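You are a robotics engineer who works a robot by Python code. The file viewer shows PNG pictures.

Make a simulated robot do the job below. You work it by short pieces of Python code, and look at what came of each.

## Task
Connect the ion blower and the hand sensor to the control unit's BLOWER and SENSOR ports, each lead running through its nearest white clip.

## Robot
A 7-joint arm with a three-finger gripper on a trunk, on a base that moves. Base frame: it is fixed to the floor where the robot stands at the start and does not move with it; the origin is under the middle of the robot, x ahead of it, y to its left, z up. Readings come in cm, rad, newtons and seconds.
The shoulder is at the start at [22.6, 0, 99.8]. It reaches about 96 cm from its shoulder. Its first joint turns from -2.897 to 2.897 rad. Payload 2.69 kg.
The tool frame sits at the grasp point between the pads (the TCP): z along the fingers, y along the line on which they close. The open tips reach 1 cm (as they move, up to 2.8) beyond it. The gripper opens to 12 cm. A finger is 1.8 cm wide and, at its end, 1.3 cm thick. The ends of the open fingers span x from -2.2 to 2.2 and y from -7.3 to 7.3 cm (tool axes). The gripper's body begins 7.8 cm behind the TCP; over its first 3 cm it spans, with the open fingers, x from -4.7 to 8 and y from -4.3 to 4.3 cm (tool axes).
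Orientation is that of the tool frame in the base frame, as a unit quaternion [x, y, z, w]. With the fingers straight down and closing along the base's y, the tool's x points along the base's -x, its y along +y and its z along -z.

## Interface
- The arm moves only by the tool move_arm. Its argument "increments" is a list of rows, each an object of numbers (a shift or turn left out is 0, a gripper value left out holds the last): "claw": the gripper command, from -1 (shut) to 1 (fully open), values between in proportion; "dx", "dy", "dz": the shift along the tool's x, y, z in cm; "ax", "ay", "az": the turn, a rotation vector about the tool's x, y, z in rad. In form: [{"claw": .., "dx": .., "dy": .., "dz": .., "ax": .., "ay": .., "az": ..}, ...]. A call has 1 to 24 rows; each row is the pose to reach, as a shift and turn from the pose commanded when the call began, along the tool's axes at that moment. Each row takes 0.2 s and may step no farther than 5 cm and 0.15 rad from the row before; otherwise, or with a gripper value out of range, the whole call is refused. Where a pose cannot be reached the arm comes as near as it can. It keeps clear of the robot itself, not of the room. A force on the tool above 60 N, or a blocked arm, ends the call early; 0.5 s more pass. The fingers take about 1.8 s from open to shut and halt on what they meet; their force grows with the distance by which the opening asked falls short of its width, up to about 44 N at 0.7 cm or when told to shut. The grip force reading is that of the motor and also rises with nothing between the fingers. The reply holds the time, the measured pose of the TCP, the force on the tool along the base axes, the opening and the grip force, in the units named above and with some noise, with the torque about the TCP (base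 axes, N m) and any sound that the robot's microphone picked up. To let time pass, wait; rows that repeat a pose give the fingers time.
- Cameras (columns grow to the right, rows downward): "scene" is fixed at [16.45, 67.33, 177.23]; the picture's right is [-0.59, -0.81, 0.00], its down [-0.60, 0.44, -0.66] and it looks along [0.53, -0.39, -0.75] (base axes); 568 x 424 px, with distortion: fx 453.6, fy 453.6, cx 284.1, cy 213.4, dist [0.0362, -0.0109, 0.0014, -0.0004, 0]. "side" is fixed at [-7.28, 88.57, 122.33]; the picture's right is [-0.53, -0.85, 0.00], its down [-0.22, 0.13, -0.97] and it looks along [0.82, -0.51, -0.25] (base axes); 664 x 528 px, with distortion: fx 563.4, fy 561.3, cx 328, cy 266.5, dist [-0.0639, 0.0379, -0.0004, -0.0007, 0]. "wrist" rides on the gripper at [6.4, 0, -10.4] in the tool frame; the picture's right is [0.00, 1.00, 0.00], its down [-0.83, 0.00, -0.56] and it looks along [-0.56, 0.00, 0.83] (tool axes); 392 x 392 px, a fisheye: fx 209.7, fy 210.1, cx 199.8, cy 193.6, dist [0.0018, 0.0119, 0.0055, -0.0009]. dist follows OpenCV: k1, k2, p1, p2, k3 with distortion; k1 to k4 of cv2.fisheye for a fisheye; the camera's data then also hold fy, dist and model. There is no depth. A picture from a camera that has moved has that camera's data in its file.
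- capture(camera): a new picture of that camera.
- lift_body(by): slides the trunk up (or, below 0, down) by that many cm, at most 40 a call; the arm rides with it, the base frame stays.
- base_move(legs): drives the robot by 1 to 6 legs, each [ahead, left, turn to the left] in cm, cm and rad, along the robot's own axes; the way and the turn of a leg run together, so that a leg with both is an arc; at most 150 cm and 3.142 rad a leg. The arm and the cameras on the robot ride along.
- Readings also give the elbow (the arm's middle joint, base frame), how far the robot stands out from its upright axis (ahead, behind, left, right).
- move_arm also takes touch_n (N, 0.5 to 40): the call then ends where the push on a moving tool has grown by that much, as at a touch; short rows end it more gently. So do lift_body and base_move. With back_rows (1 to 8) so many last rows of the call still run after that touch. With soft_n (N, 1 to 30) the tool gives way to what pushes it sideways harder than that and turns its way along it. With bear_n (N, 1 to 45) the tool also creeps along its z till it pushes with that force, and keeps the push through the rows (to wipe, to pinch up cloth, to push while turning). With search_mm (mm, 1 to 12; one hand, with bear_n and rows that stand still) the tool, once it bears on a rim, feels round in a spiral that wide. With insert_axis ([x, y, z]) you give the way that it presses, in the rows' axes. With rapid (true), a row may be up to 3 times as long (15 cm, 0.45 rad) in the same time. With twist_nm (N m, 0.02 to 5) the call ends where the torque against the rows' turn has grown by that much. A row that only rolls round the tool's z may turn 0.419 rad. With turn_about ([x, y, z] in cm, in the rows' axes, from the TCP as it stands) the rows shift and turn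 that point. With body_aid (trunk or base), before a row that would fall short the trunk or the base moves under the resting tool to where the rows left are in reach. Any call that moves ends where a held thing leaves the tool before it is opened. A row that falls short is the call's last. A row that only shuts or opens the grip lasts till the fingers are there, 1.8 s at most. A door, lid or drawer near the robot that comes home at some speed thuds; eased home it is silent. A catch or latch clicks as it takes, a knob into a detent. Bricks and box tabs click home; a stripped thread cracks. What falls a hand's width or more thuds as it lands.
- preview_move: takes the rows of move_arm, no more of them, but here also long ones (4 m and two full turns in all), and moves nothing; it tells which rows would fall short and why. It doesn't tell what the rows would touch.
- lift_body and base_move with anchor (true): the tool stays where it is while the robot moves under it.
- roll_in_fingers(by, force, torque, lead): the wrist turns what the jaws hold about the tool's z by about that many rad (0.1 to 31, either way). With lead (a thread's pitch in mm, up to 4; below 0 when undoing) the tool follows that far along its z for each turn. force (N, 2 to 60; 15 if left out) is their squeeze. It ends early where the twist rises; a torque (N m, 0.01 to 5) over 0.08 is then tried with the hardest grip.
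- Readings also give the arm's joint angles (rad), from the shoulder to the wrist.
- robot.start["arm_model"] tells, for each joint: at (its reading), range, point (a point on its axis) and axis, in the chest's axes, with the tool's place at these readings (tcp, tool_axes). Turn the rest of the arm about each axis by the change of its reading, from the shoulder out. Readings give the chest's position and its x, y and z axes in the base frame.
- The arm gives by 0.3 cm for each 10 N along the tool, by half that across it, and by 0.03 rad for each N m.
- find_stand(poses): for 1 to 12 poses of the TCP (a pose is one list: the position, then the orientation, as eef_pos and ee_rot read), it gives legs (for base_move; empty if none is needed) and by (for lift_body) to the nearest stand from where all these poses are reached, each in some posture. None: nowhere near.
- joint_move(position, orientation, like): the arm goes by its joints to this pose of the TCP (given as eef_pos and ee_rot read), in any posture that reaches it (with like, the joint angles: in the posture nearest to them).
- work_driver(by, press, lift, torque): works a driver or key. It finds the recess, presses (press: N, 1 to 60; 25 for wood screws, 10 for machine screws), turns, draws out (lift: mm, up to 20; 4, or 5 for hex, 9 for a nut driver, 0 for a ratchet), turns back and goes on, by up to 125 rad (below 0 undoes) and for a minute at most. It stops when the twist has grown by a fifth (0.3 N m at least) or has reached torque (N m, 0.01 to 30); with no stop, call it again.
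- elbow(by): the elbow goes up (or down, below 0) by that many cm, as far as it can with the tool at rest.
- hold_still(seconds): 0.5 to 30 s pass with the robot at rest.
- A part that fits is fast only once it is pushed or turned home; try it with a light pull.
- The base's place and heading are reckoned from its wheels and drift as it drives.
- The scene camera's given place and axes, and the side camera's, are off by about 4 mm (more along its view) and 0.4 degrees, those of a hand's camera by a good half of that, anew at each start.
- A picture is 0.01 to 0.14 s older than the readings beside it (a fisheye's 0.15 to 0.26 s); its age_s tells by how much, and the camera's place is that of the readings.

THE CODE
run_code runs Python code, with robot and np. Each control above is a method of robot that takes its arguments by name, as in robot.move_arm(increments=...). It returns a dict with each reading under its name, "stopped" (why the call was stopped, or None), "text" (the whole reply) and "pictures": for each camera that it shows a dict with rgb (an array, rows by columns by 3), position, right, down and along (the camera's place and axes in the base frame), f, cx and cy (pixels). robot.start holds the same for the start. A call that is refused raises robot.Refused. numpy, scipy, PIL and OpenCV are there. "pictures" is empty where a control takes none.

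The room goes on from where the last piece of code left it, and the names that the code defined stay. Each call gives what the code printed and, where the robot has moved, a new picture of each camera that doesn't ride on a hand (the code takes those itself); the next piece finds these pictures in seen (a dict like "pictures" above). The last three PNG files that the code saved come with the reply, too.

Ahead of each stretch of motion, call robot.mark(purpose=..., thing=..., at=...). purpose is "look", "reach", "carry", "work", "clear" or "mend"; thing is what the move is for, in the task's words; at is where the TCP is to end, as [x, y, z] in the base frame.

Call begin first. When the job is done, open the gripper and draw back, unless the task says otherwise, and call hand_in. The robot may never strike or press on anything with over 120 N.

Request:
begin()

```text
The code runs in /workdir/runs/start0.
time: 0.0
eef_pos: [50.56, -22.74, 105.67]
ee_rot: [0.0, 1.0, 0.0, -0.001]
wrist_force: [-0.3, 0.3, -0.1]
wrist_torque: [0.01, 0.03, 0.01]
grip_width: 11.98
gripper_force: 0.1
joint angles: [-0.405, 1.941, 0.981, 1.937, 0.976, 1.934, 1.384]
elbow: [53.86, 10.24, 114.68]
trunk travel left (down, up): [-57.5, 3.8]
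robot x, y, heading: [-0.24, 0.26, 0.003]
stands out: [61.0, 30.6, 30.6, 30.9]
chest position: [12.6, 0.02, 99.85]
chest axes: [[1.0, 0.0, 0.0], [0.0, 1.0, 0.0], [0.0, 0.0, 1.0]]
at 0 s; pictures: scene, side
```

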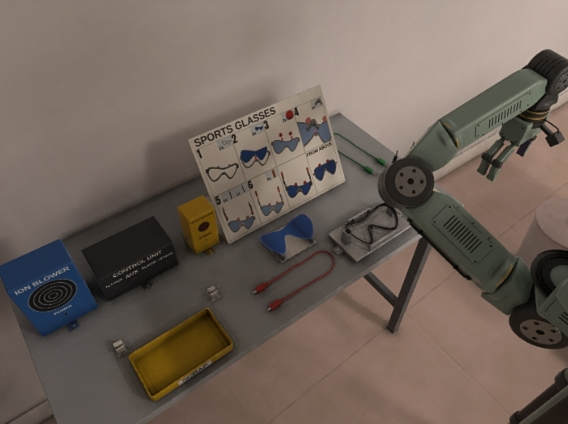

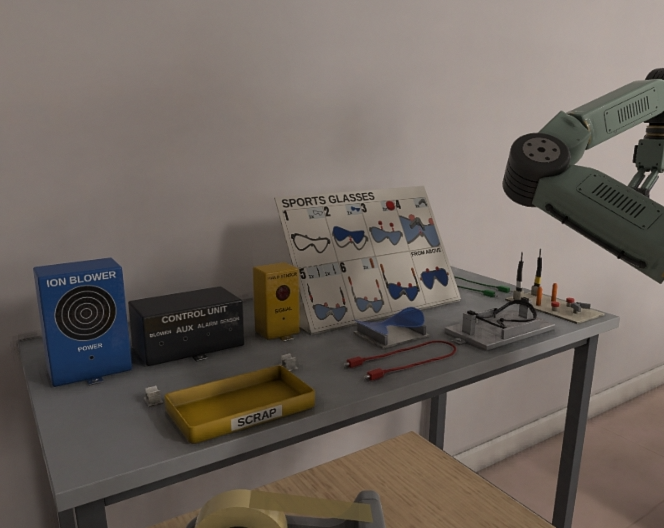

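```python
import numpy as np, cv2
from PIL import Image
print(robot.start.keys())
for k,v in robot.start.items():
    if k!='pictures': print(k, v)
for k,v in robot.start['pictures'].items():
    print(k,{a:b for a,b in v.items() if a!='rgb'})
def up(img,box,s,name,gain=1.0):
    x0,y0,x1,y1=box
    im=img[y0:y1,x0:x1].astype(float)*gain
    im=np.clip(im,0,255).astype(np.uint8)
    im=cv2.resize(im,None,fx=s,fy=s,interpolation=cv2.INTER_CUBIC)
    Image.fromarray(im).save(name)
P=robot.start['pictures']
up(P['scene']['rgb'],(0,170,300,424),4,'a.png',1.6)
up(P['side']['rgb'],(10,240,340,460),4,'b.png',1.6)
up(P['side']['rgb'],(320,220,640,400),4,'c.png',1.6)
```

```text
dict_keys(['stopped', 'text', 'time', 'eef_pos', 'ee_rot', 'wrist_force', 'wrist_torque', 'grip_width', 'gripper_force', 'joint angles', 'elbow', 'trunk travel left (down, up)', 'robot x, y, heading', 'stands out', 'chest position', 'chest axes', 'pictures', 'arm_model'])
stopped None
text time: 0.0
eef_pos: [50.56, -22.74, 105.67]
ee_rot: [0.0, 1.0, 0.0, -0.001]
wrist_force: [-0.3, 0.3, -0.1]
wrist_torque: [0.01, 0.03, 0.01]
grip_width: 11.98
gripper_force: 0.1
joint angles: [-0.405, 1.941, 0.981, 1.937, 0.976, 1.934, 1.384]
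elbow: [53.86, 10.24, 114.68]
trunk travel left (down, up): [-57.5, 3.8]
robot x, y, heading: [-0.24, 0.26, 0.003]
stands out: [61.0, 30.6, 30.6, 30.9]
chest position: [12.6, 0.02, 99.85]
chest axes: [[1.0, 0.0, 0.0], [0.0, 1.0, 0.0], [0.0, 0.0, 1.0]]
time 0.0
eef_pos [50.56, -22.74, 105.67]
ee_rot [0.0, 1.0, 0.0, -0.001]
wrist_force [-0.3, 0.3, -0.1]
wrist_torque [0.01, 0.03, 0.01]
grip_width 11.98
gripper_force 0.1
joint angles [-0.405, 1.941, 0.981, 1.937, 0.976, 1.934, 1.384]
elbow [53.86, 10.24, 114.68]
trunk travel left (down, up) [-57.5, 3.8]
robot x, y, heading [-0.24, 0.26, 0.003]
stands out [61.0, 30.6, 30.6, 30.9]
chest position [12.6, 0.02, 99.85]
chest axes [[1.0, 0.0, 0.0], [0.0, 1.0, 0.0], [0.0, 0.0, 1.0]]
arm_model {'at': [-0.40474, 1.94133, 0.98018, 1.93732, 0.97546, 1.93313, 1.38352], 'range': [[-2.86234, 2.86234], [-1.15192, 2.16421], [-2.56563, 2.56563], [0.03491, 2.56563], [-2.86234, 2.86234], [-2.00713, 2.00713], [-3.00197, 3.00197]], 'point': [[10.0, 0.0, 10.0], [10.0, 0.0, 0.0], [19.25, 3.96, 3.91], [41.35, 10.24, 14.87], [42.33, -0.2, 20.81], [38.06, -22.68, 29.49], [38.05, -22.69, 22.49]], 'axis': [[0.0, 0.0, -1.0], [0.3937, -0.9192, 0.0], [0.8568, 0.367, 0.3622], [0.4958, -0.3934, -0.7742], [-0.1748, -0.9185, 0.3548], [0.9824, -0.187, -0.0003], [-0.0003, -0.0003, -1.0]], 'slides': [False, False, False, False, False, False, False], 'tcp': [38.05, -22.69, 5.95], 'tool_axes': [[-1.0, 0.0008, 0.0003], [0.0008, 1.0, -0.0003], [-0.0003, -0.0003, -1.0]]}
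scene {'position': array([ 16.45,  67.33, 177.23]), 'right': array([-0.5925, -0.8056,  0.    ]), 'down': array([-0.6031,  0.4436, -0.663 ]), 'along': array([ 0.5341, -0.3928, -0.7486]), 'f': 453.6, 'cx': 284.1, 'cy': 213.4, 'fy': 453.6, 'dist': array([ 0.0362, -0.0109,  0.0014, -0.0004,  0.    ]), 'model': 'radial', 'age_s': 0.045}
wrist {'position': array([ 44.24, -22.68, 116.17]), 'right': array([-0.0044,  1.    , -0.0019]), 'down': array([0.8318, 0.0047, 0.555 ]), 'along': array([ 0.555 ,  0.0009, -0.8318]), 'f': 209.7, 'cx': 199.8, 'cy': 193.6, 'fy': 210.1, 'dist': array([ 0.0018,  0.0119,  0.0055, -0.0009]), 'model': 'fisheye', 'age_s': 0.216}
side {'position': array([ -7.28,  88.57, 122.33]), 'right': array([-0.5279, -0.8493,  0.    ]), 'down': array([-0.2158,  0.1341, -0.9672]), 'along': array([ 0.8214, -0.5106, -0.2541]), 'f': 563.4, 'cx': 328.0, 'cy': 266.5, 'fy': 561.3, 'dist': array([-0.0639,  0.0379, -0.0004, -0.0007,  0.    ]), 'model': 'radial', 'age_s': 0.051}
at 0 s; pictures: a.png, b.png, c.png
```

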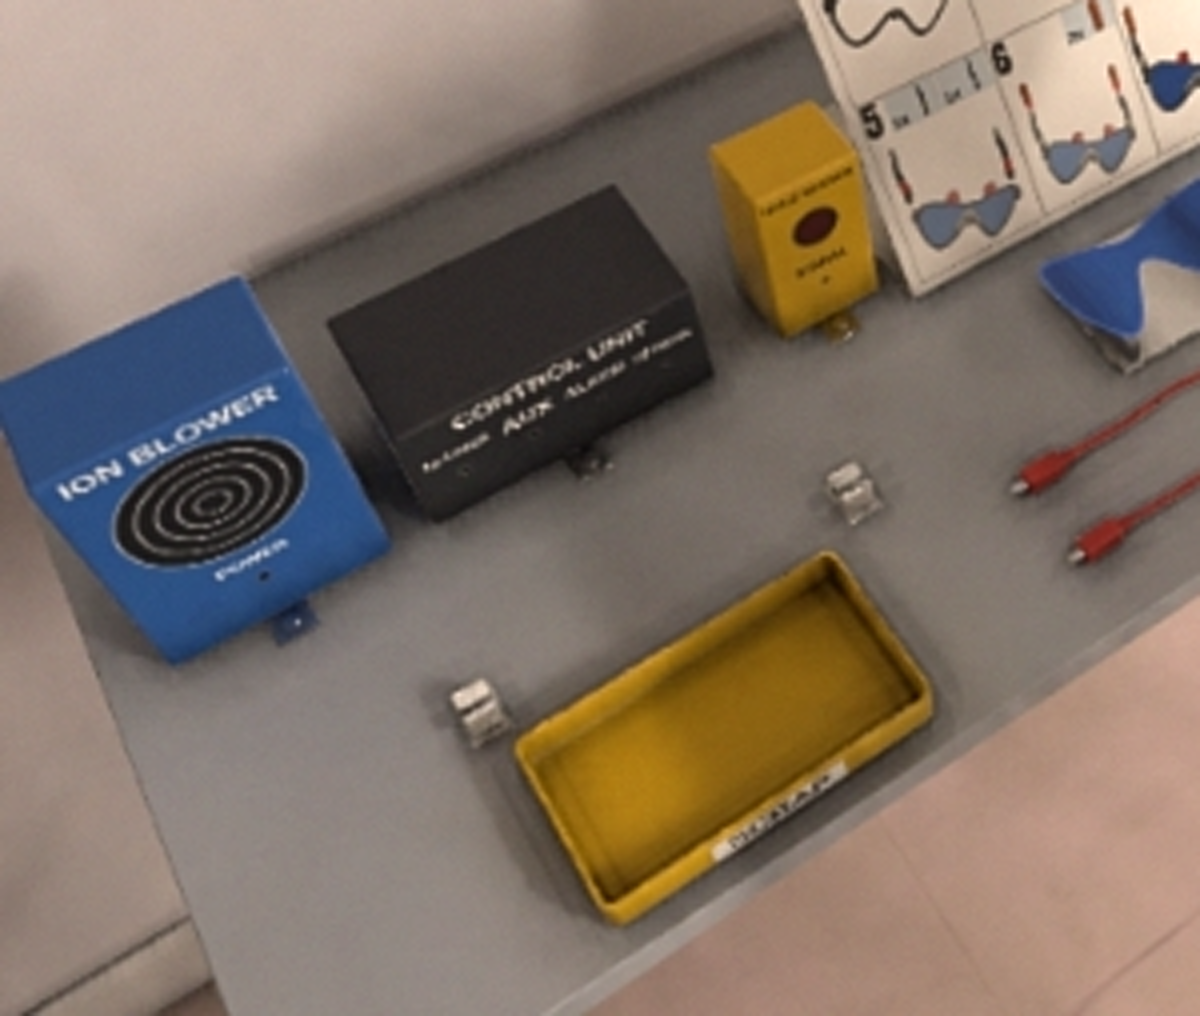

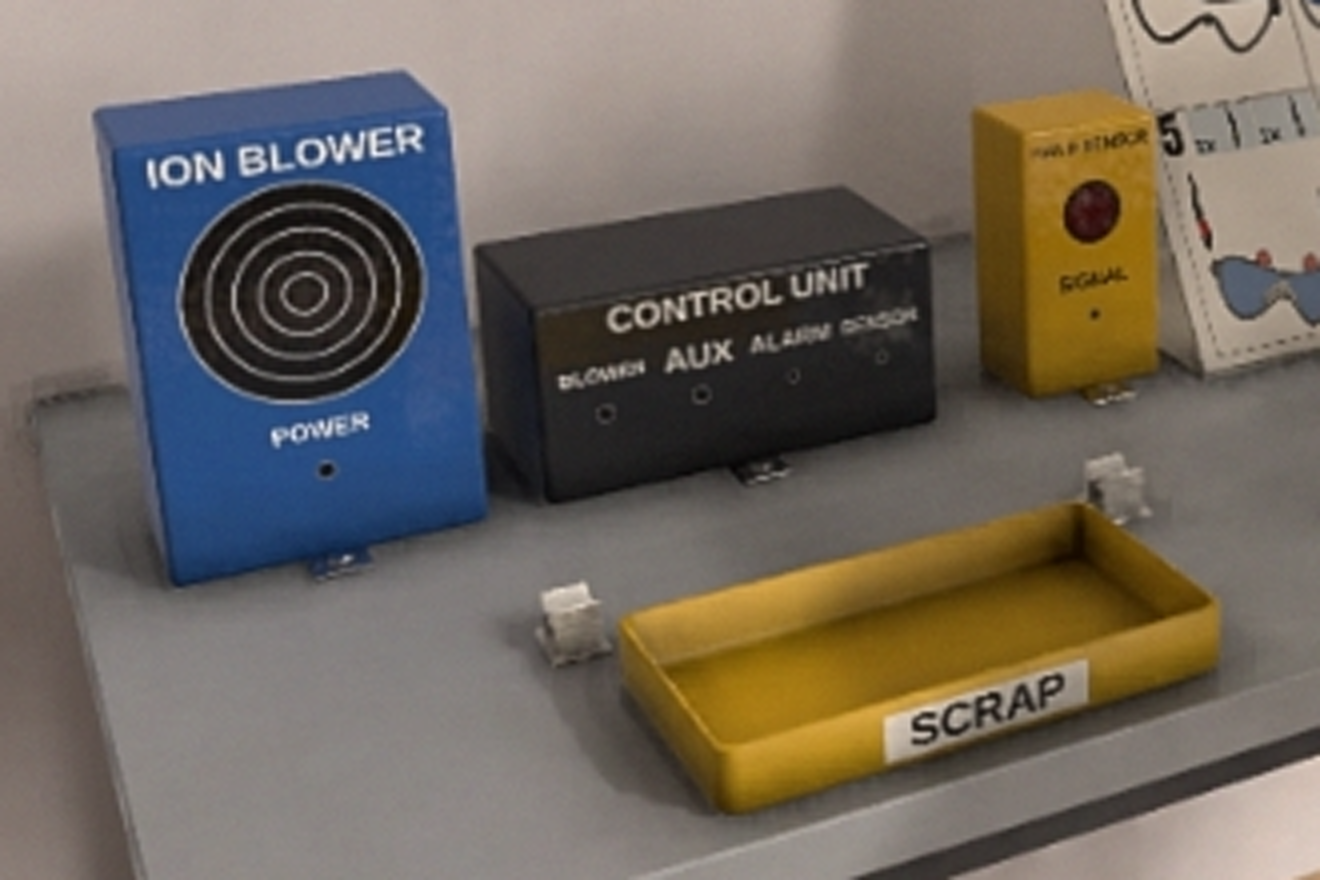

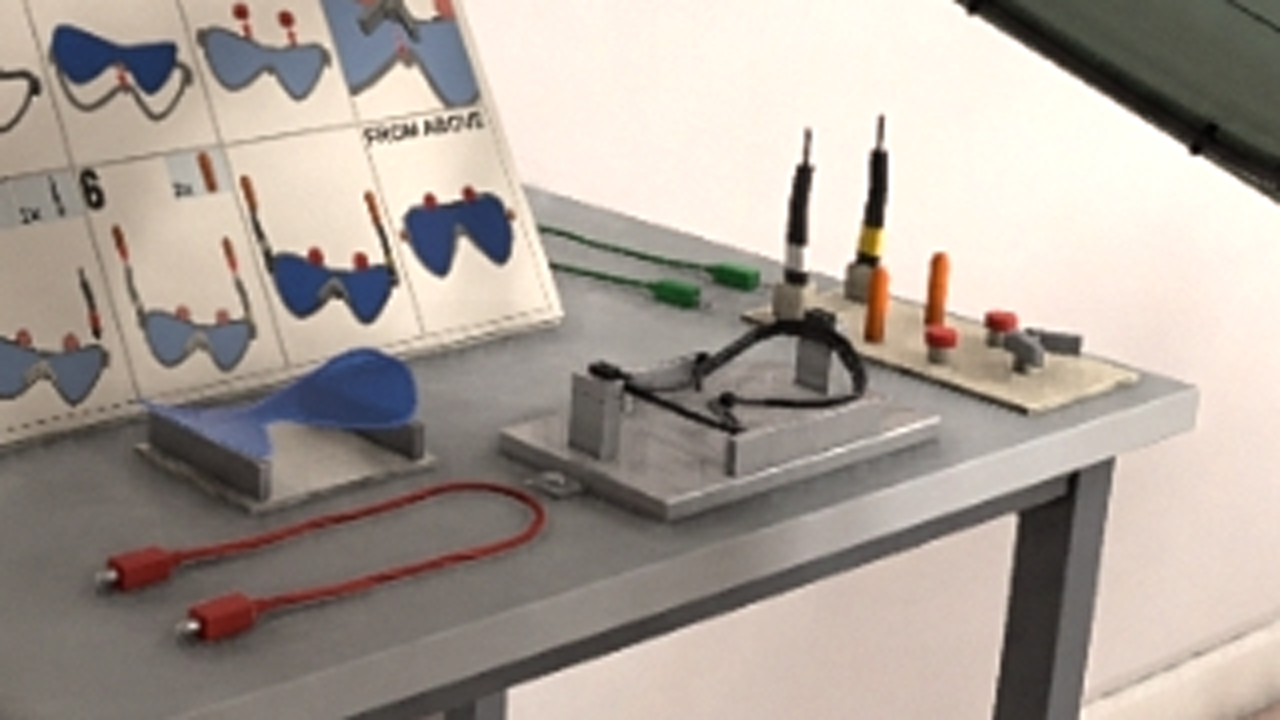

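```python
import time
from scipy.spatial.transform import Rotation as Rot
def cap(cam,n=1):
    ims=[];p=None
    for i in range(n):
        r=robot.capture(camera=cam)
        p=r['pictures'][cam]; ims.append(p['rgb'].astype(np.float32))
    p=dict(p); p['rgb']=np.mean(ims,0); p['r']={k:v for k,v in r.items() if k!='pictures'}
    return p
def camR(p): return np.stack([p['right'],p['down'],p['along']],1)
def K(p): return np.array([[p['f'],0,p['cx']],[0,p.get('fy',p['f']),p['cy']],[0,0,1.]])
def ray(p,uv):
    uv=np.array(uv,float).reshape(-1,1,2)
    if p['model']=='fisheye': n=cv2.fisheye.undistortPoints(uv,K(p),np.array(p['dist'],float))
    else: n=cv2.undistortPoints(uv,K(p),np.array(p['dist'],float))
    n=n.reshape(-1,2); d=np.c_[n,np.ones(len(n))]@camR(p).T
    d/=np.linalg.norm(d,axis=1,keepdims=True)
    return d[0] if len(d)==1 else d
def proj(p,X):
    X=np.array(X,float).reshape(-1,3); c=(X-p['position'])@camR(p)
    if p['model']=='fisheye':
        r=np.hypot(c[:,0],c[:,1]); th=np.arctan2(r,c[:,2]); k=p['dist']
        thd=th*(1+k[0]*th**2+k[1]*th**4+k[2]*th**6+k[3]*th**8)
        s=thd/np.maximum(r,1e-9)
        uv=np.c_[p['f']*c[:,0]*s+p['cx'],p['fy']*c[:,1]*s+p['cy']]
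    else:
        uv=cv2.projectPoints(c,np.zeros(3),np.zeros(3),K(p),np.array(p['dist'],float))[0].reshape(-1,2)
    return uv[0] if len(uv)==1 else uv
def tri(obs):
    A=np.zeros((3,3));b=np.zeros(3)
    for p,uv in obs:
        d=ray(p,uv);M=np.eye(3)-np.outer(d,d);A+=M;b+=M@p['position']
    X=np.linalg.solve(A,b)
    return X,[np.round(proj(p,X)-np.array(uv),1) for p,uv in obs]
def onz(p,uv,z):
    d=ray(p,uv); 
    if d.ndim==1: return p['position']+d*(z-p['position'][2])/d[2]
    return p['position']+d*((z-p['position'][2])/d[:,2])[:,None]
def onplane(p,uv,X0,n):
    d=ray(p,uv); return p['position']+d*np.dot(np.array(X0)-p['position'],n)/np.dot(d,n)
def zoom(p,box,s,name,gain=1.5,gamma=1.0,grid=10,pts=None):
    img=p['rgb'] if isinstance(p,dict) else p
    x0,y0,x1,y1=box
    im=np.clip(img[y0:y1,x0:x1].astype(float)*gain,0,255)
    im=(255*(im/255)**gamma)
    im=cv2.resize(im.astype(np.float32),None,fx=s,fy=s,interpolation=cv2.INTER_CUBIC)
    im=np.ascontiguousarray(np.clip(im,0,255).astype(np.uint8))
    if grid:
        for x in range((x0//grid+1)*grid,x1,grid):
            X=int((x-x0+.5)*s); cv2.line(im,(X,0),(X,6),(255,255,0),1); cv2.putText(im,str(x),(X-12,18),0,0.38,(255,255,0),1)
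        for y in range((y0//grid+1)*grid,y1,grid):
            Y=int((y-y0+.5)*s); cv2.line(im,(0,Y),(6,Y),(255,255,0),1); cv2.putText(im,str(y),(8,Y+4),0,0.38,(255,255,0),1)
    if pts is not None:
        for u,v in np.array(pts).reshape(-1,2):
            cv2.drawMarker(im,(int((u-x0+.5)*s),int((v-y0+.5)*s)),(0,255,255),cv2.MARKER_CROSS,9,1)
    Image.fromarray(im).save(name)
def z2p(box,s,X,Y): return (box[0]+X/s-.5, box[1]+Y/s-.5)
np.set_printoptions(precision=2,suppress=True,linewidth=150)
SC=cap('scene',12); SI=cap('side',12); W0=cap('wrist',4)
print(SC['r']['time'],W0['r']['time'])
zoom(W0,(0,0,392,392),3,'a.png',1.3,grid=20)
zoom(SC,(230,100,430,330),5,'b.png',1.6)
zoom(SI,(20,250,320,450),5,'c.png',1.6)
```

```text
Traceback (most recent call last):
  File "code2", line 61, in <module>
    print(SC['r']['time'],W0['r']['time'])
          ~~~~~~~^^^^^^^^
KeyError: 'time'
at 0 s; pictures: none, as the robot has not moved
```

```python
print(SC['r'])
zoom(W0,(0,0,392,392),3,'a.png',1.3,grid=20)
zoom(SC,(230,100,430,330),5,'b.png',1.6)
zoom(SI,(20,250,320,450),5,'c.png',1.6)
```

```text
{'stopped': None, 'text': 'taken', 'taken': ''}
at 0 s; pictures: a.png, b.png, c.png
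```

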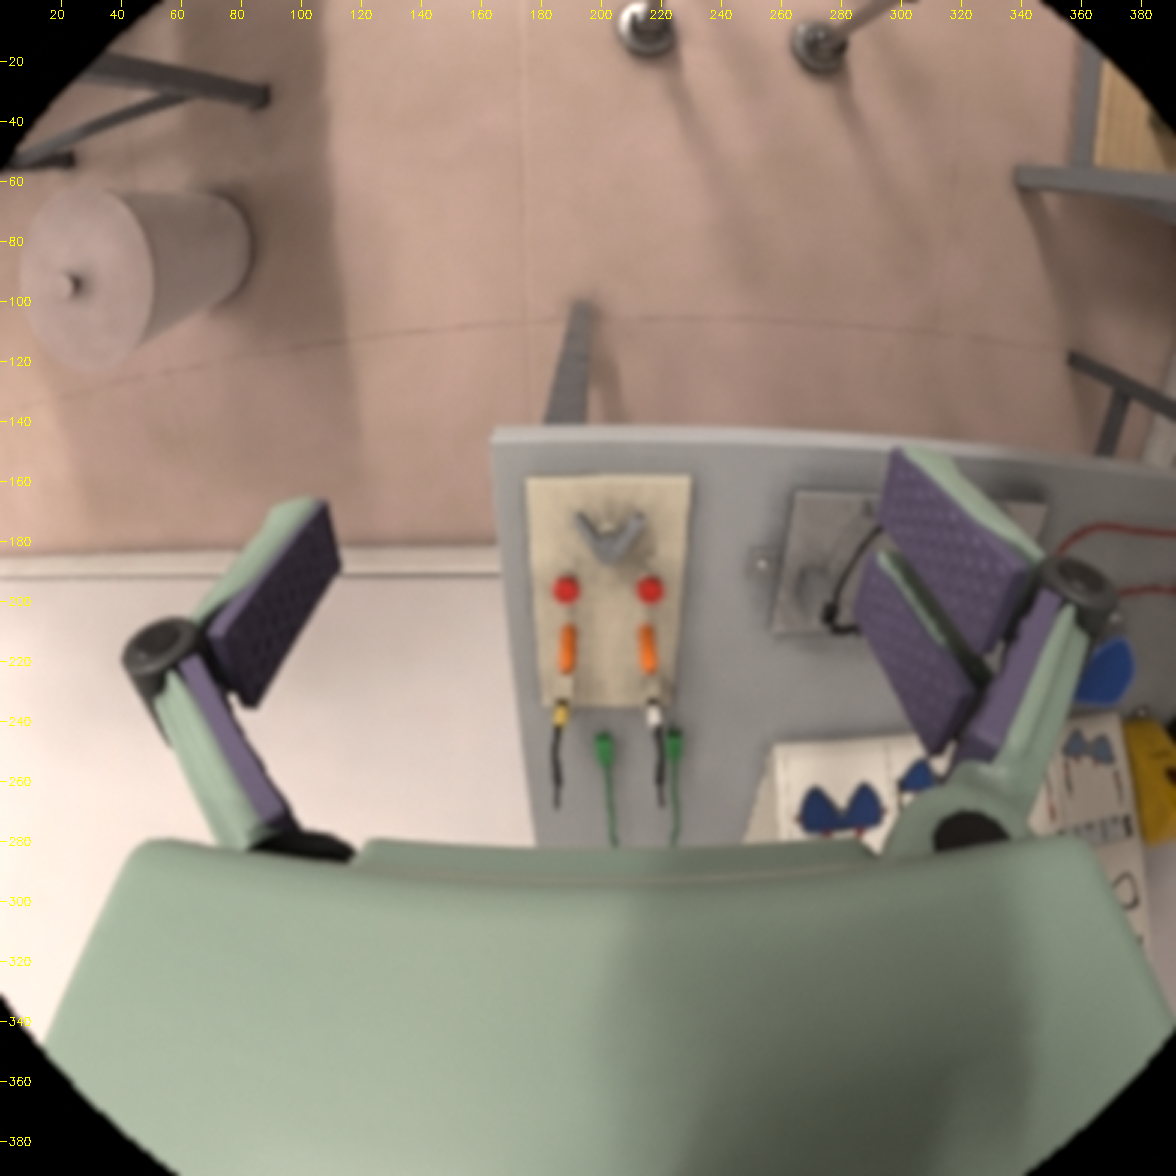

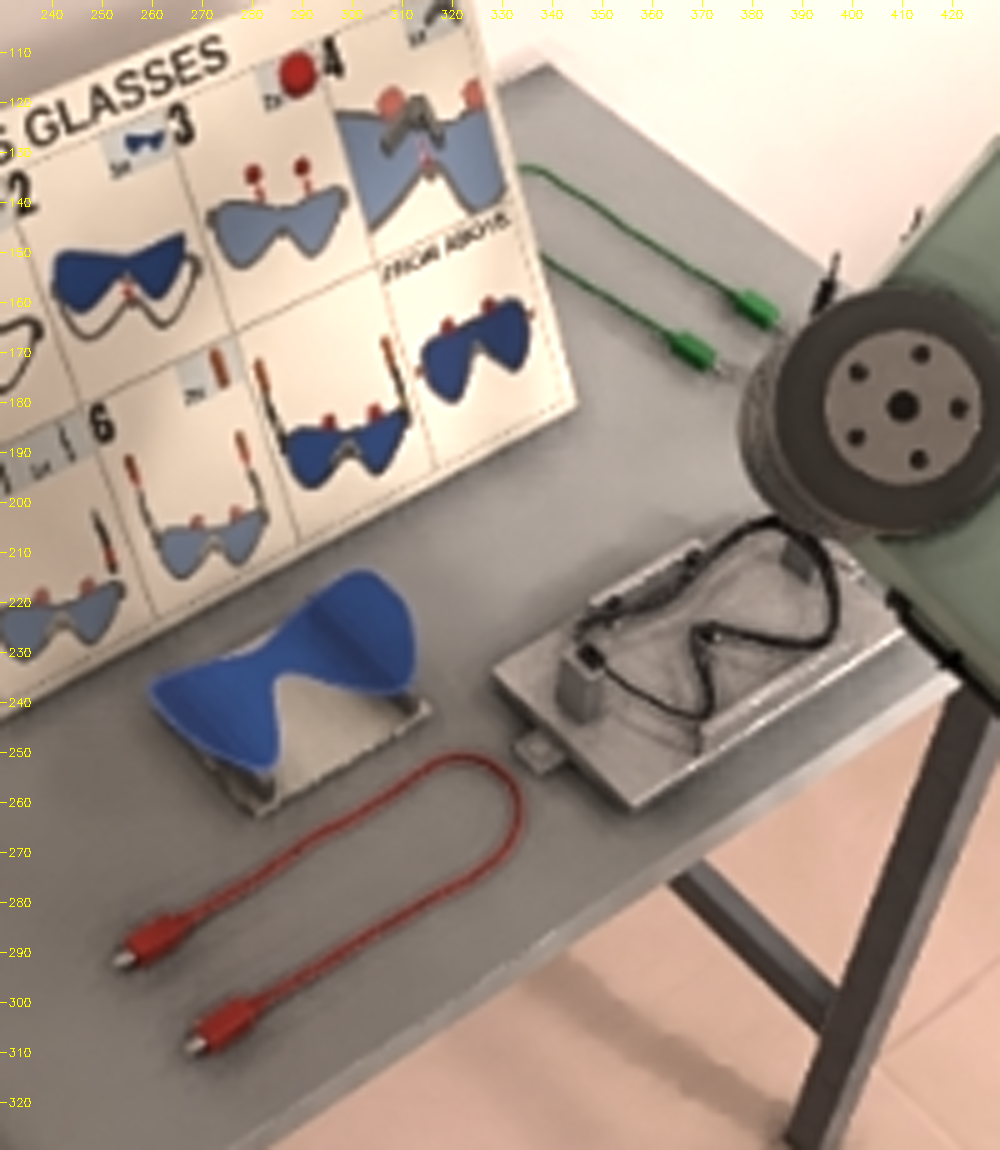

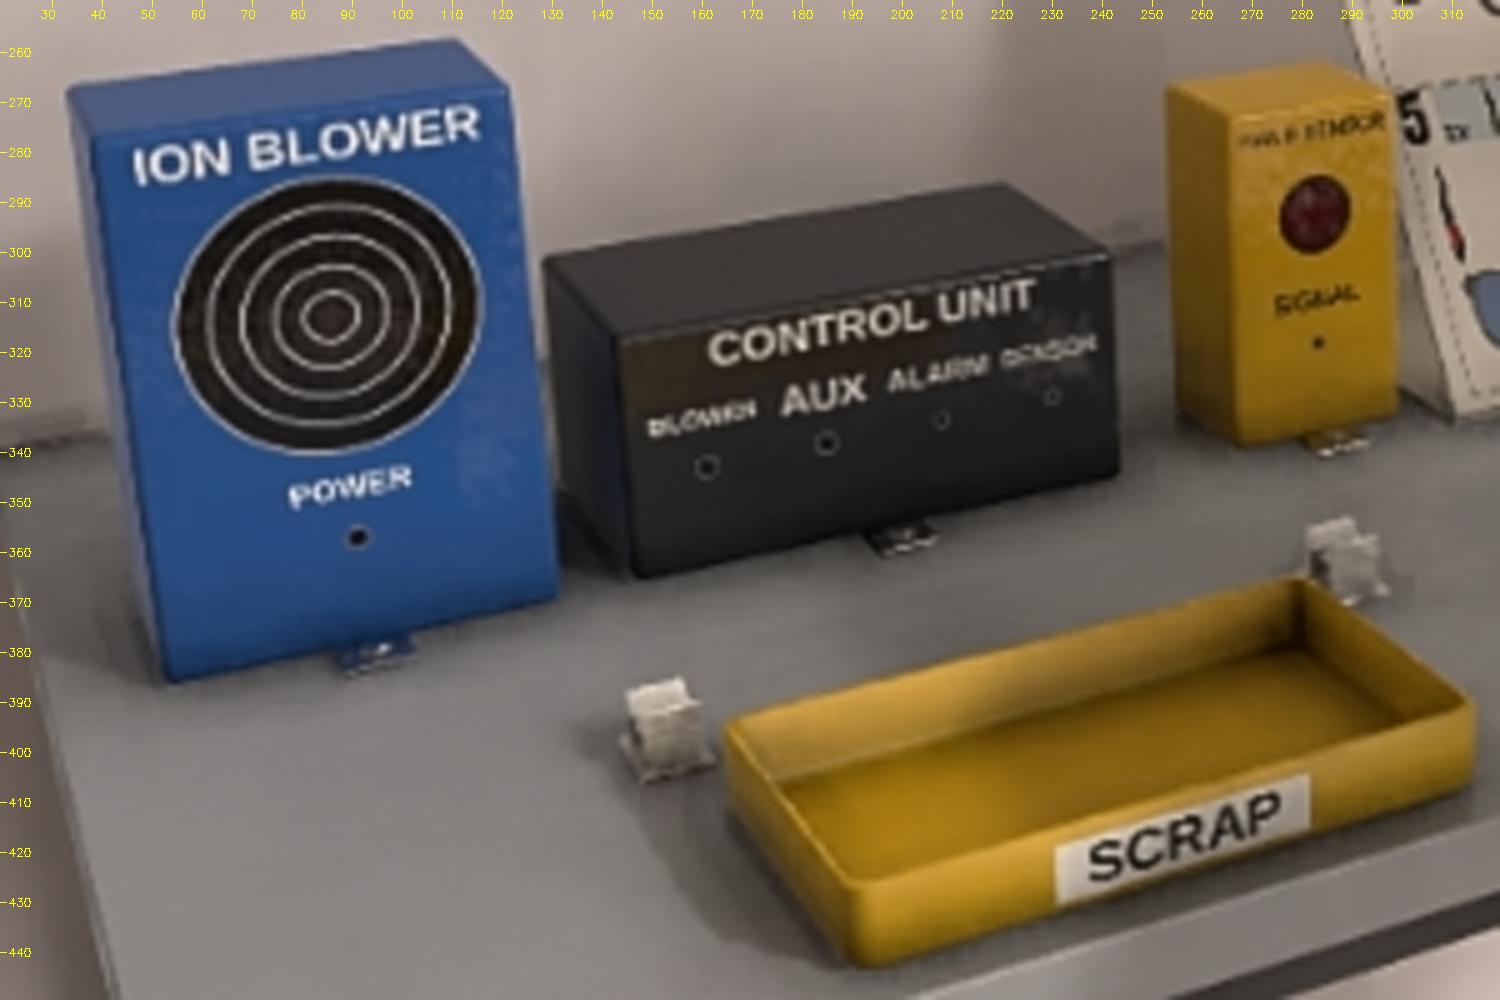

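```python
zoom(SC,(0,230,130,360),10,'a.png',1.8,0.8)
zoom(SC,(100,190,240,310),10,'b.png',1.8,0.8)
zoom(SI,(330,270,530,390),7,'c.png',1.5,0.9)
```

```text
at 0 s; pictures: a.png, b.png, c.png
```

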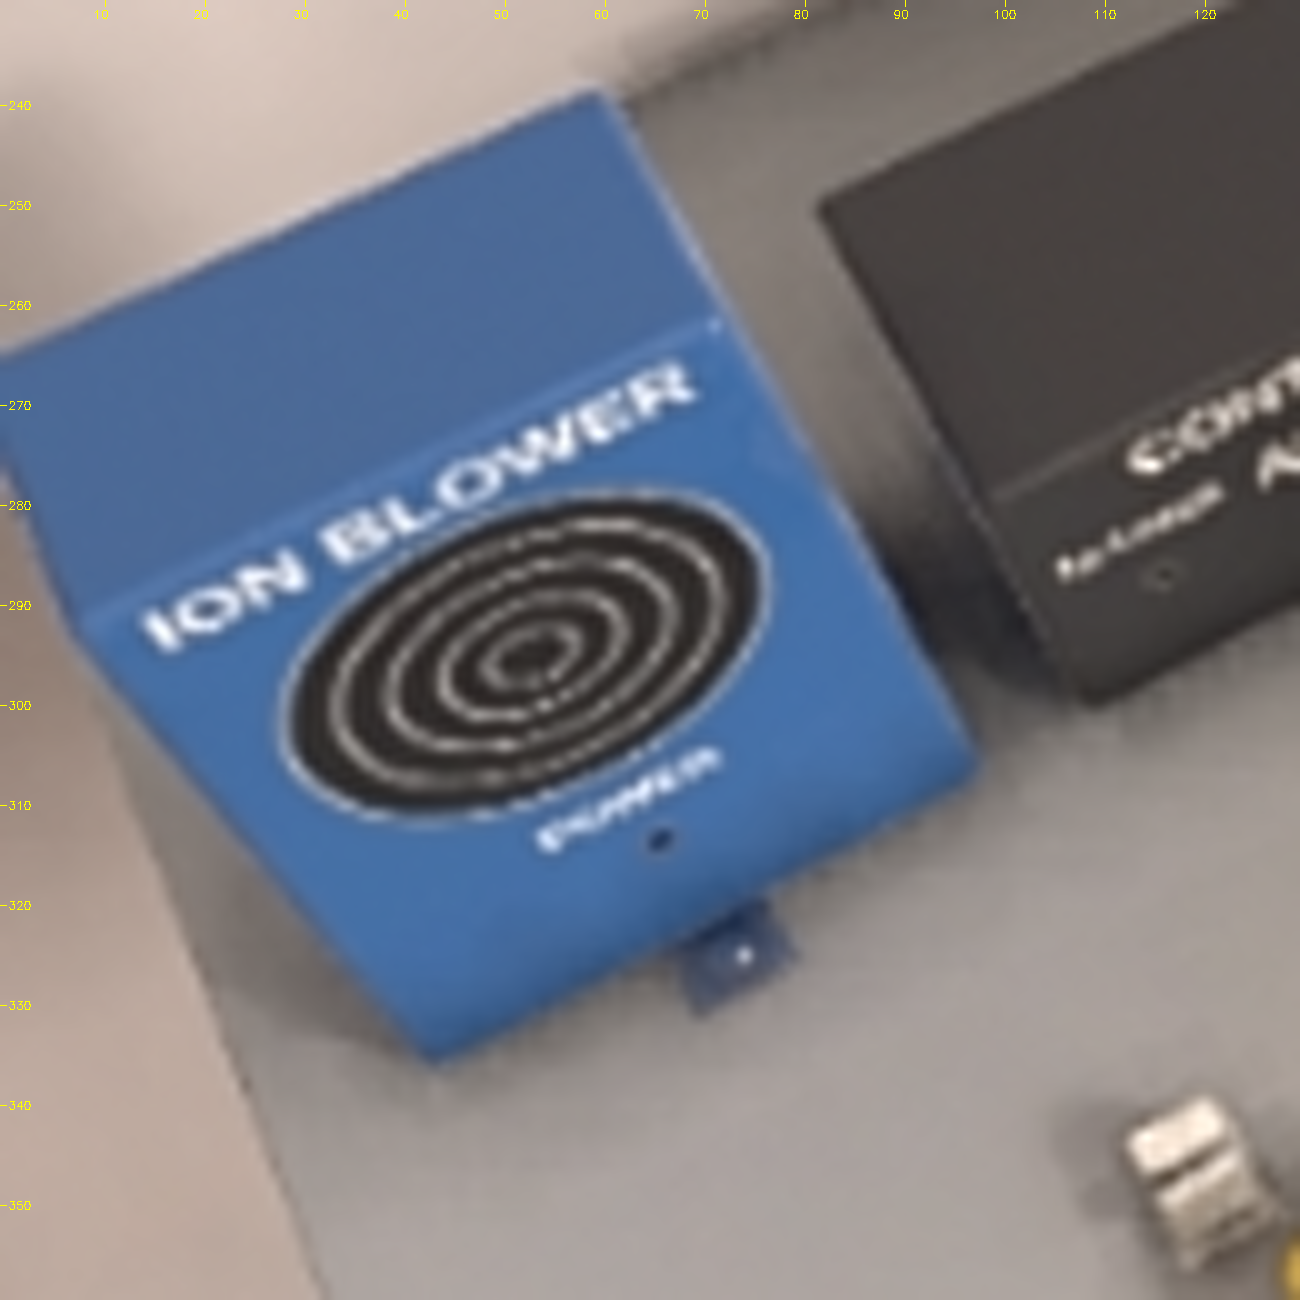

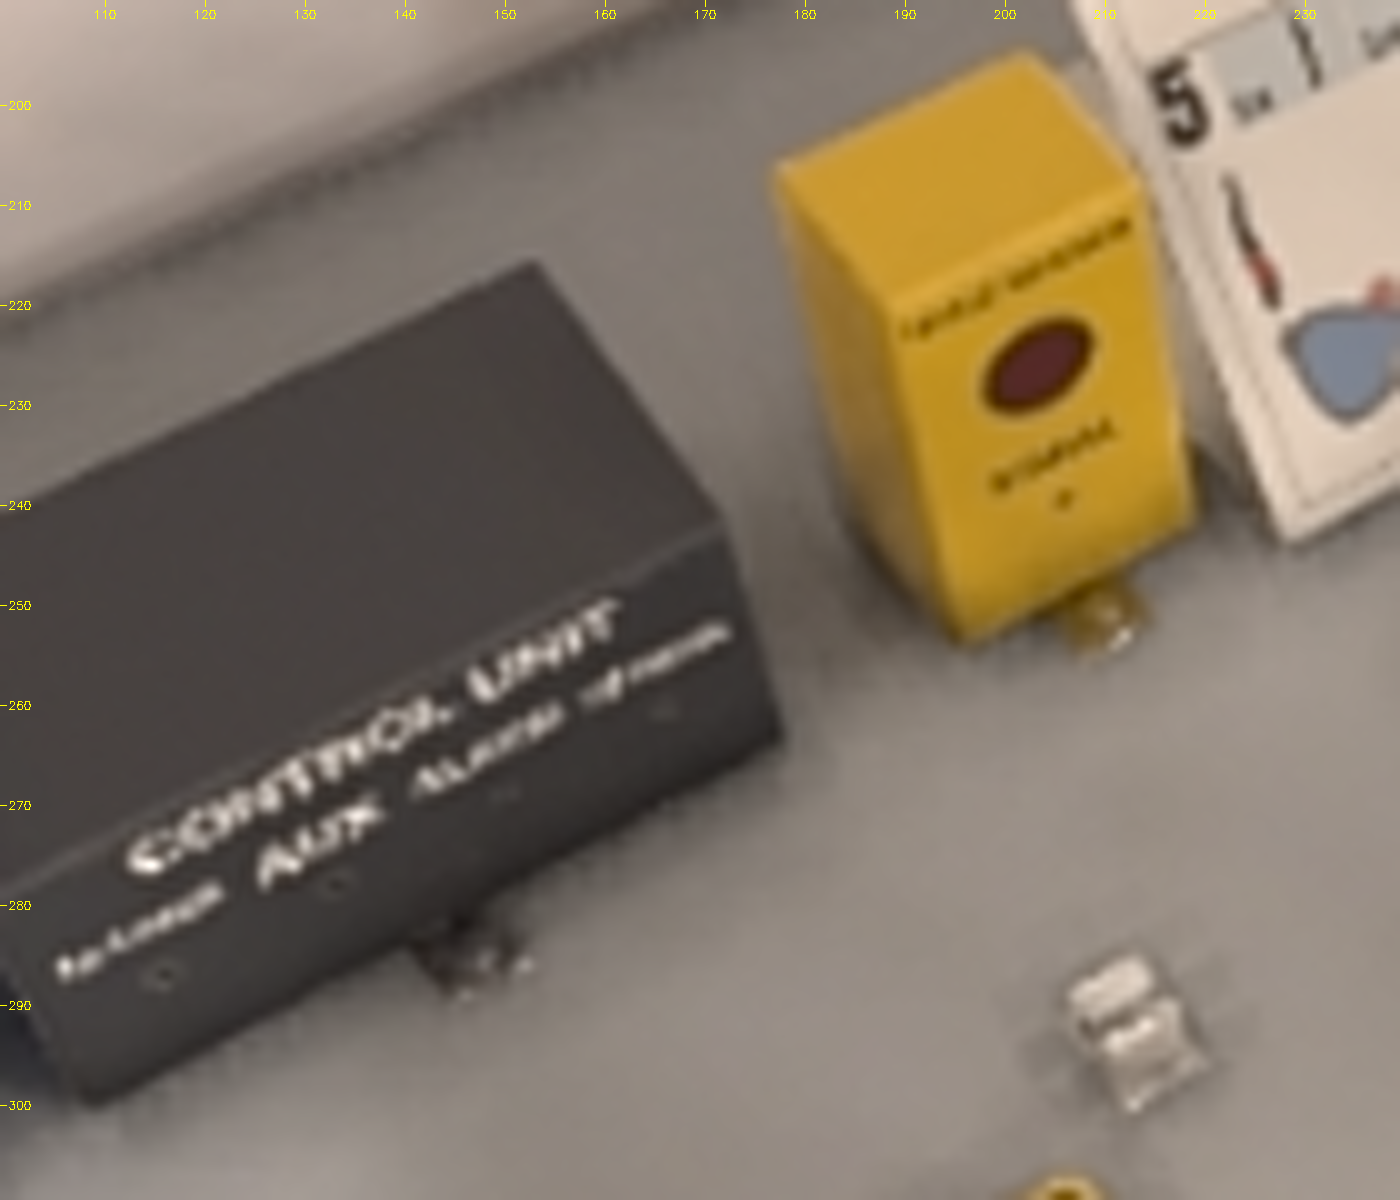

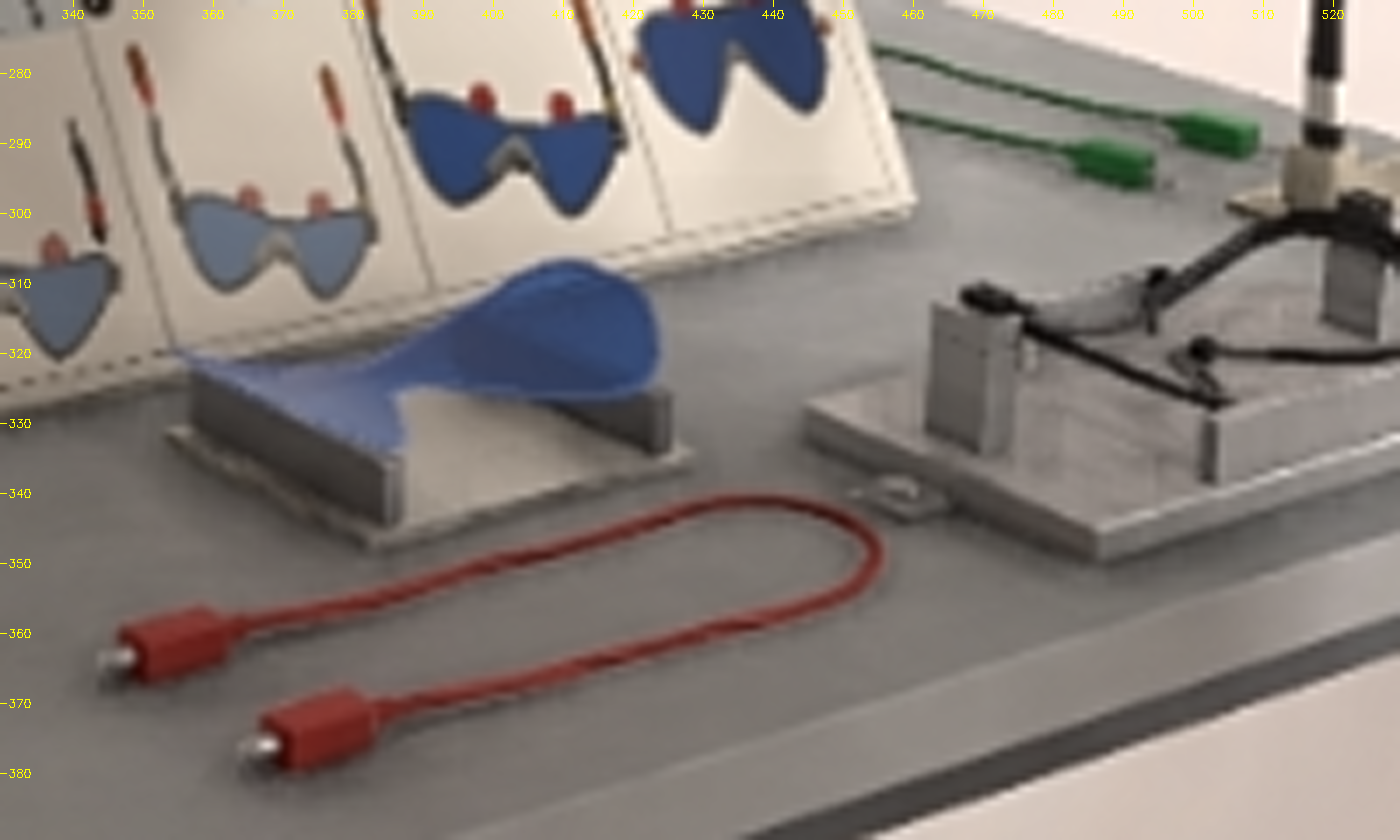

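```python
ba=(0,230,130,360); bb=(100,190,240,310); bs=(20,250,320,450); bc=(330,270,530,390); bg=(230,100,430,330)
A=lambda X,Y:z2p(ba,10,X,Y); B=lambda X,Y:z2p(bb,10,X,Y); S=lambda X,Y:z2p(bs,5,X,Y); C=lambda X,Y:z2p(bc,7,X,Y); G=lambda X,Y:z2p(bg,5,X,Y)
F={
'power':(A(660,840),S(358,538)),
'fan':(A(530,655),S(331,316)),
'bl_bl':(A(432,1066),S(170,686)),
'bl_br':(A(982,768),S(560,597)),
'bl_tr':(A(718,318),S(510,88)),
'bl_tl':(A(75,622),S(92,135)),
'bl_trb':(A(600,86),S(457,37)),
'BLOWER':(B(163,976),S(707,467)),
'AUX':(B(336,884),S(826,442)),
'ALARM':(B(503,796),S(941,419)),
'SENSOR':(B(664,708),S(1052,396)),
'cu_bl':(B(92,1110),S(638,580)),
'cu_br':(B(785,740),S(1120,473)),
'cu_tr':(B(724,518),S(1112,252)),
'cu_trb':(B(535,258),S(1003,181)),
'cu_tlb':(A(815,205),S(543,258)),
'signal':(B(1064,498),S(1318,343)),
'eye':(B(1038,365),S(1314,214)),
'se_bl':(B(965,647),S(1240,449)),
'se_br':(B(1197,520),S(1398,412)),
'se_tl':(B(885,308),S(1228,116)),
'se_tlb':(B(773,168),S(1166,88)),
'clipL_backtop_l':(A(1125,1135),S(626,688)),
'clipL_backtop_r':(A(1212,1095),S(682,678)),
'clipL_base_fl':(A(1190,1268),S(642,782)),
'clipR_backtop_l':(B(1068,990),S(1306,527)),
'clipR_backtop_r':(B(1140,953),S(1350,517)),
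'clipR_base_fl':(B(1133,1110),S(1345,603)),
'clipR_base_fr':(B(1208,1066),S(1390,592)),
'red1_tip':(G(118,963),C(108,663)),
'red2_tip':(G(190,1049),C(248,752)),
'red1_c':(G(152,938),C(176,644)),
'red2_c':(G(225,1025),C(320,728)),
'gr1_c':(G(692,350),C(1113,162)),
'gr2_c':(G(757,309),C(1218,134)),
'board_r':(G(578,405),C(917,204)),
'fix':(G(634,808),C(1100,560)),
}
X={}
for k,(a,b) in F.items():
    X[k],e=tri([(SC,a),(SI,b)]); print(k,X[k],e)
```

```text
power [88.47 76.54 83.31] [array([ 0.3, -0.1]), array([-0.4, -0. ])]
fan [88.45 76.52 91.33] [array([ 0.2, -0. ]), array([-0.2, -0. ])]
bl_bl [88.9  82.97 79.23] [array([ 0.6, -0.1]), array([-0.8, -0.1])]
bl_br [88.72 70.08 79.47] [array([ 0.4, -0.1]), array([-0.5, -0. ])]
bl_tr [88.53 70.03 98.28] [array([ 0.1, -0. ]), array([-0.2, -0. ])]
bl_tl [88.64 82.79 98.46] [array([-0.6,  0.1]), array([0.7, 0.1])]
bl_trb [96.12 70.09 98.46] [array([-0.6,  0.1]), array([0.7, 0.1])]
BLOWER [88.25 64.6  83.45] [array([ 0.3, -0. ]), array([-0.4, -0. ])]
AUX [88.18 60.22 83.52] [array([ 0.3, -0. ]), array([-0.4, -0. ])]
ALARM [88.12 55.84 83.55] [array([ 0.3, -0. ]), array([-0.4, -0. ])]
SENSOR [88.14 51.42 83.59] [array([ 0.5, -0. ]), array([-0.6, -0.1])]
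cu_bl [88.64 67.34 79.52] [array([ 0.4, -0.1]), array([-0.5, -0. ])]
cu_br [88.26 48.72 79.79] [array([ 0.4, -0. ]), array([-0.5, -0. ])]
cu_tr [88.49 48.54 88.79] [array([ 0.4, -0. ]), array([-0.5, -0. ])]
cu_trb [98.99 48.7  88.96] [array([-0.2, -0. ]), array([0.2, 0. ])]
cu_tlb [99.11 67.37 88.8 ] [array([ 0.1, -0. ]), array([-0.1, -0. ])]
signal [88.06 40.01 83.58] [array([ 0.3, -0. ]), array([-0.4, -0. ])]
eye [88.05 40.01 89.02] [array([ 0.1, -0. ]), array([-0.2, -0. ])]
se_bl [88.21 43.51 79.7 ] [array([ 0.2, -0. ]), array([-0.3, -0. ])]
se_br [88.1  36.39 79.86] [array([ 0.3, -0. ]), array([-0.4, -0. ])]
se_tl [88.19 43.53 93.54] [array([-0., -0.]), array([0., 0.])]
se_tlb [94.11 43.48 93.33] [array([ 0.1, -0. ]), array([-0.1,  0. ])]
clipL_backtop_l [76.34 70.83 81.47] [array([ 0.8, -0.1]), array([-1. , -0.1])]
clipL_backtop_r [76.18 69.   81.41] [array([ 0.3, -0. ]), array([-0.4, -0. ])]
clipL_base_fl [73.8  71.07 79.41] [array([ 0.2, -0. ]), array([-0.3, -0. ])]
clipR_backtop_l [76.03 46.92 81.66] [array([ 0.8, -0. ]), array([-1.1, -0.1])]
clipR_backtop_r [75.98 45.05 81.62] [array([ 0.3, -0. ]), array([-0.5, -0. ])]
clipR_base_fl [73.22 46.93 79.83] [array([ 1., -0.]), array([-1.3, -0.1])]
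clipR_base_fr [73.36 44.9  79.68] [array([ 0.4, -0. ]), array([-0.5, -0. ])]
red1_tip [69.04 37.87 80.39] [array([0.9, 0. ]), array([-1.2, -0.1])]
red2_tip [63.07 37.75 80.34] [array([0.8, 0. ]), array([-1.1, -0.1])]
red1_c [69.26 35.67 80.3 ] [array([1., 0.]), array([-1.4, -0.1])]
red2_c [63.06 35.66 80.45] [array([0.9, 0. ]), array([-1.3, -0.1])]
gr1_c [ 84.45 -15.14  80.75] [array([0.4, 0. ]), array([-0.5,  0. ])]
gr2_c [ 84.82 -21.05  80.74] [array([0.4, 0. ]), array([-0.4,  0. ])]
board_r [85.18 -6.36 80.5 ] [array([ 0.3, -0. ]), array([-0.3,  0. ])]
fix [61.1  10.72 79.86] [array([0.9, 0.1]), array([-1.2, -0. ])]
at 0 s; pictures: none, as the robot has not moved
```

```python
def ortho(p,xr,yr,z,s,name=None,gain=1.5,step=5):
    xs=np.arange(xr[1],xr[0],-1/s); ys=np.arange(yr[1],yr[0],-1/s)
    XX,YY=np.meshgrid(xs,ys,indexing='ij')
    Pn=np.c_[XX.ravel(),YY.ravel(),np.full(XX.size,z)]
    uv=proj(p,Pn).astype(np.float32)
    beh=((Pn-p['position'])@p['along'])<(0.5 if p['model']!='fisheye' else -1e9)
    uv[beh]=-10
    im=cv2.remap(p['rgb'].astype(np.float32),uv[:,0].reshape(XX.shape),uv[:,1].reshape(XX.shape),cv2.INTER_CUBIC)
    im=np.ascontiguousarray(np.clip(im*gain,0,255).astype(np.uint8))
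    for x in np.arange(np.ceil(xr[0]/step)*step,xr[1],step):
        r=int(round((xr[1]-x)*s)); cv2.line(im,(0,r),(8,r),(255,255,0),1); cv2.putText(im,'%g'%x,(10,r+4),0,0.4,(255,255,0),1)
        for y in np.arange(np.ceil(yr[0]/step)*step,yr[1],step):
            c=int(round((yr[1]-y)*s)); cv2.circle(im,(c,r),1,(0,255,255),-1)
    for y in np.arange(np.ceil(yr[0]/step)*step,yr[1],step):
        c=int(round((yr[1]-y)*s)); cv2.line(im,(c,0),(c,8),(255,255,0),1); cv2.putText(im,'%g'%y,(c-10,20),0,0.4,(255,255,0),1)
    if name: Image.fromarray(im).save(name)
    return im
ortho(SC,(50,115),(-35,95),80,12,'a.png')
ortho(W0,(-30,130),(-100,130),0,5,'b.png',1.2,10)
zoom(SI,(0,0,664,528),2,'c.png',1.4,grid=40)
```

```text
at 0 s; pictures: a.png, b.png, c.png
```

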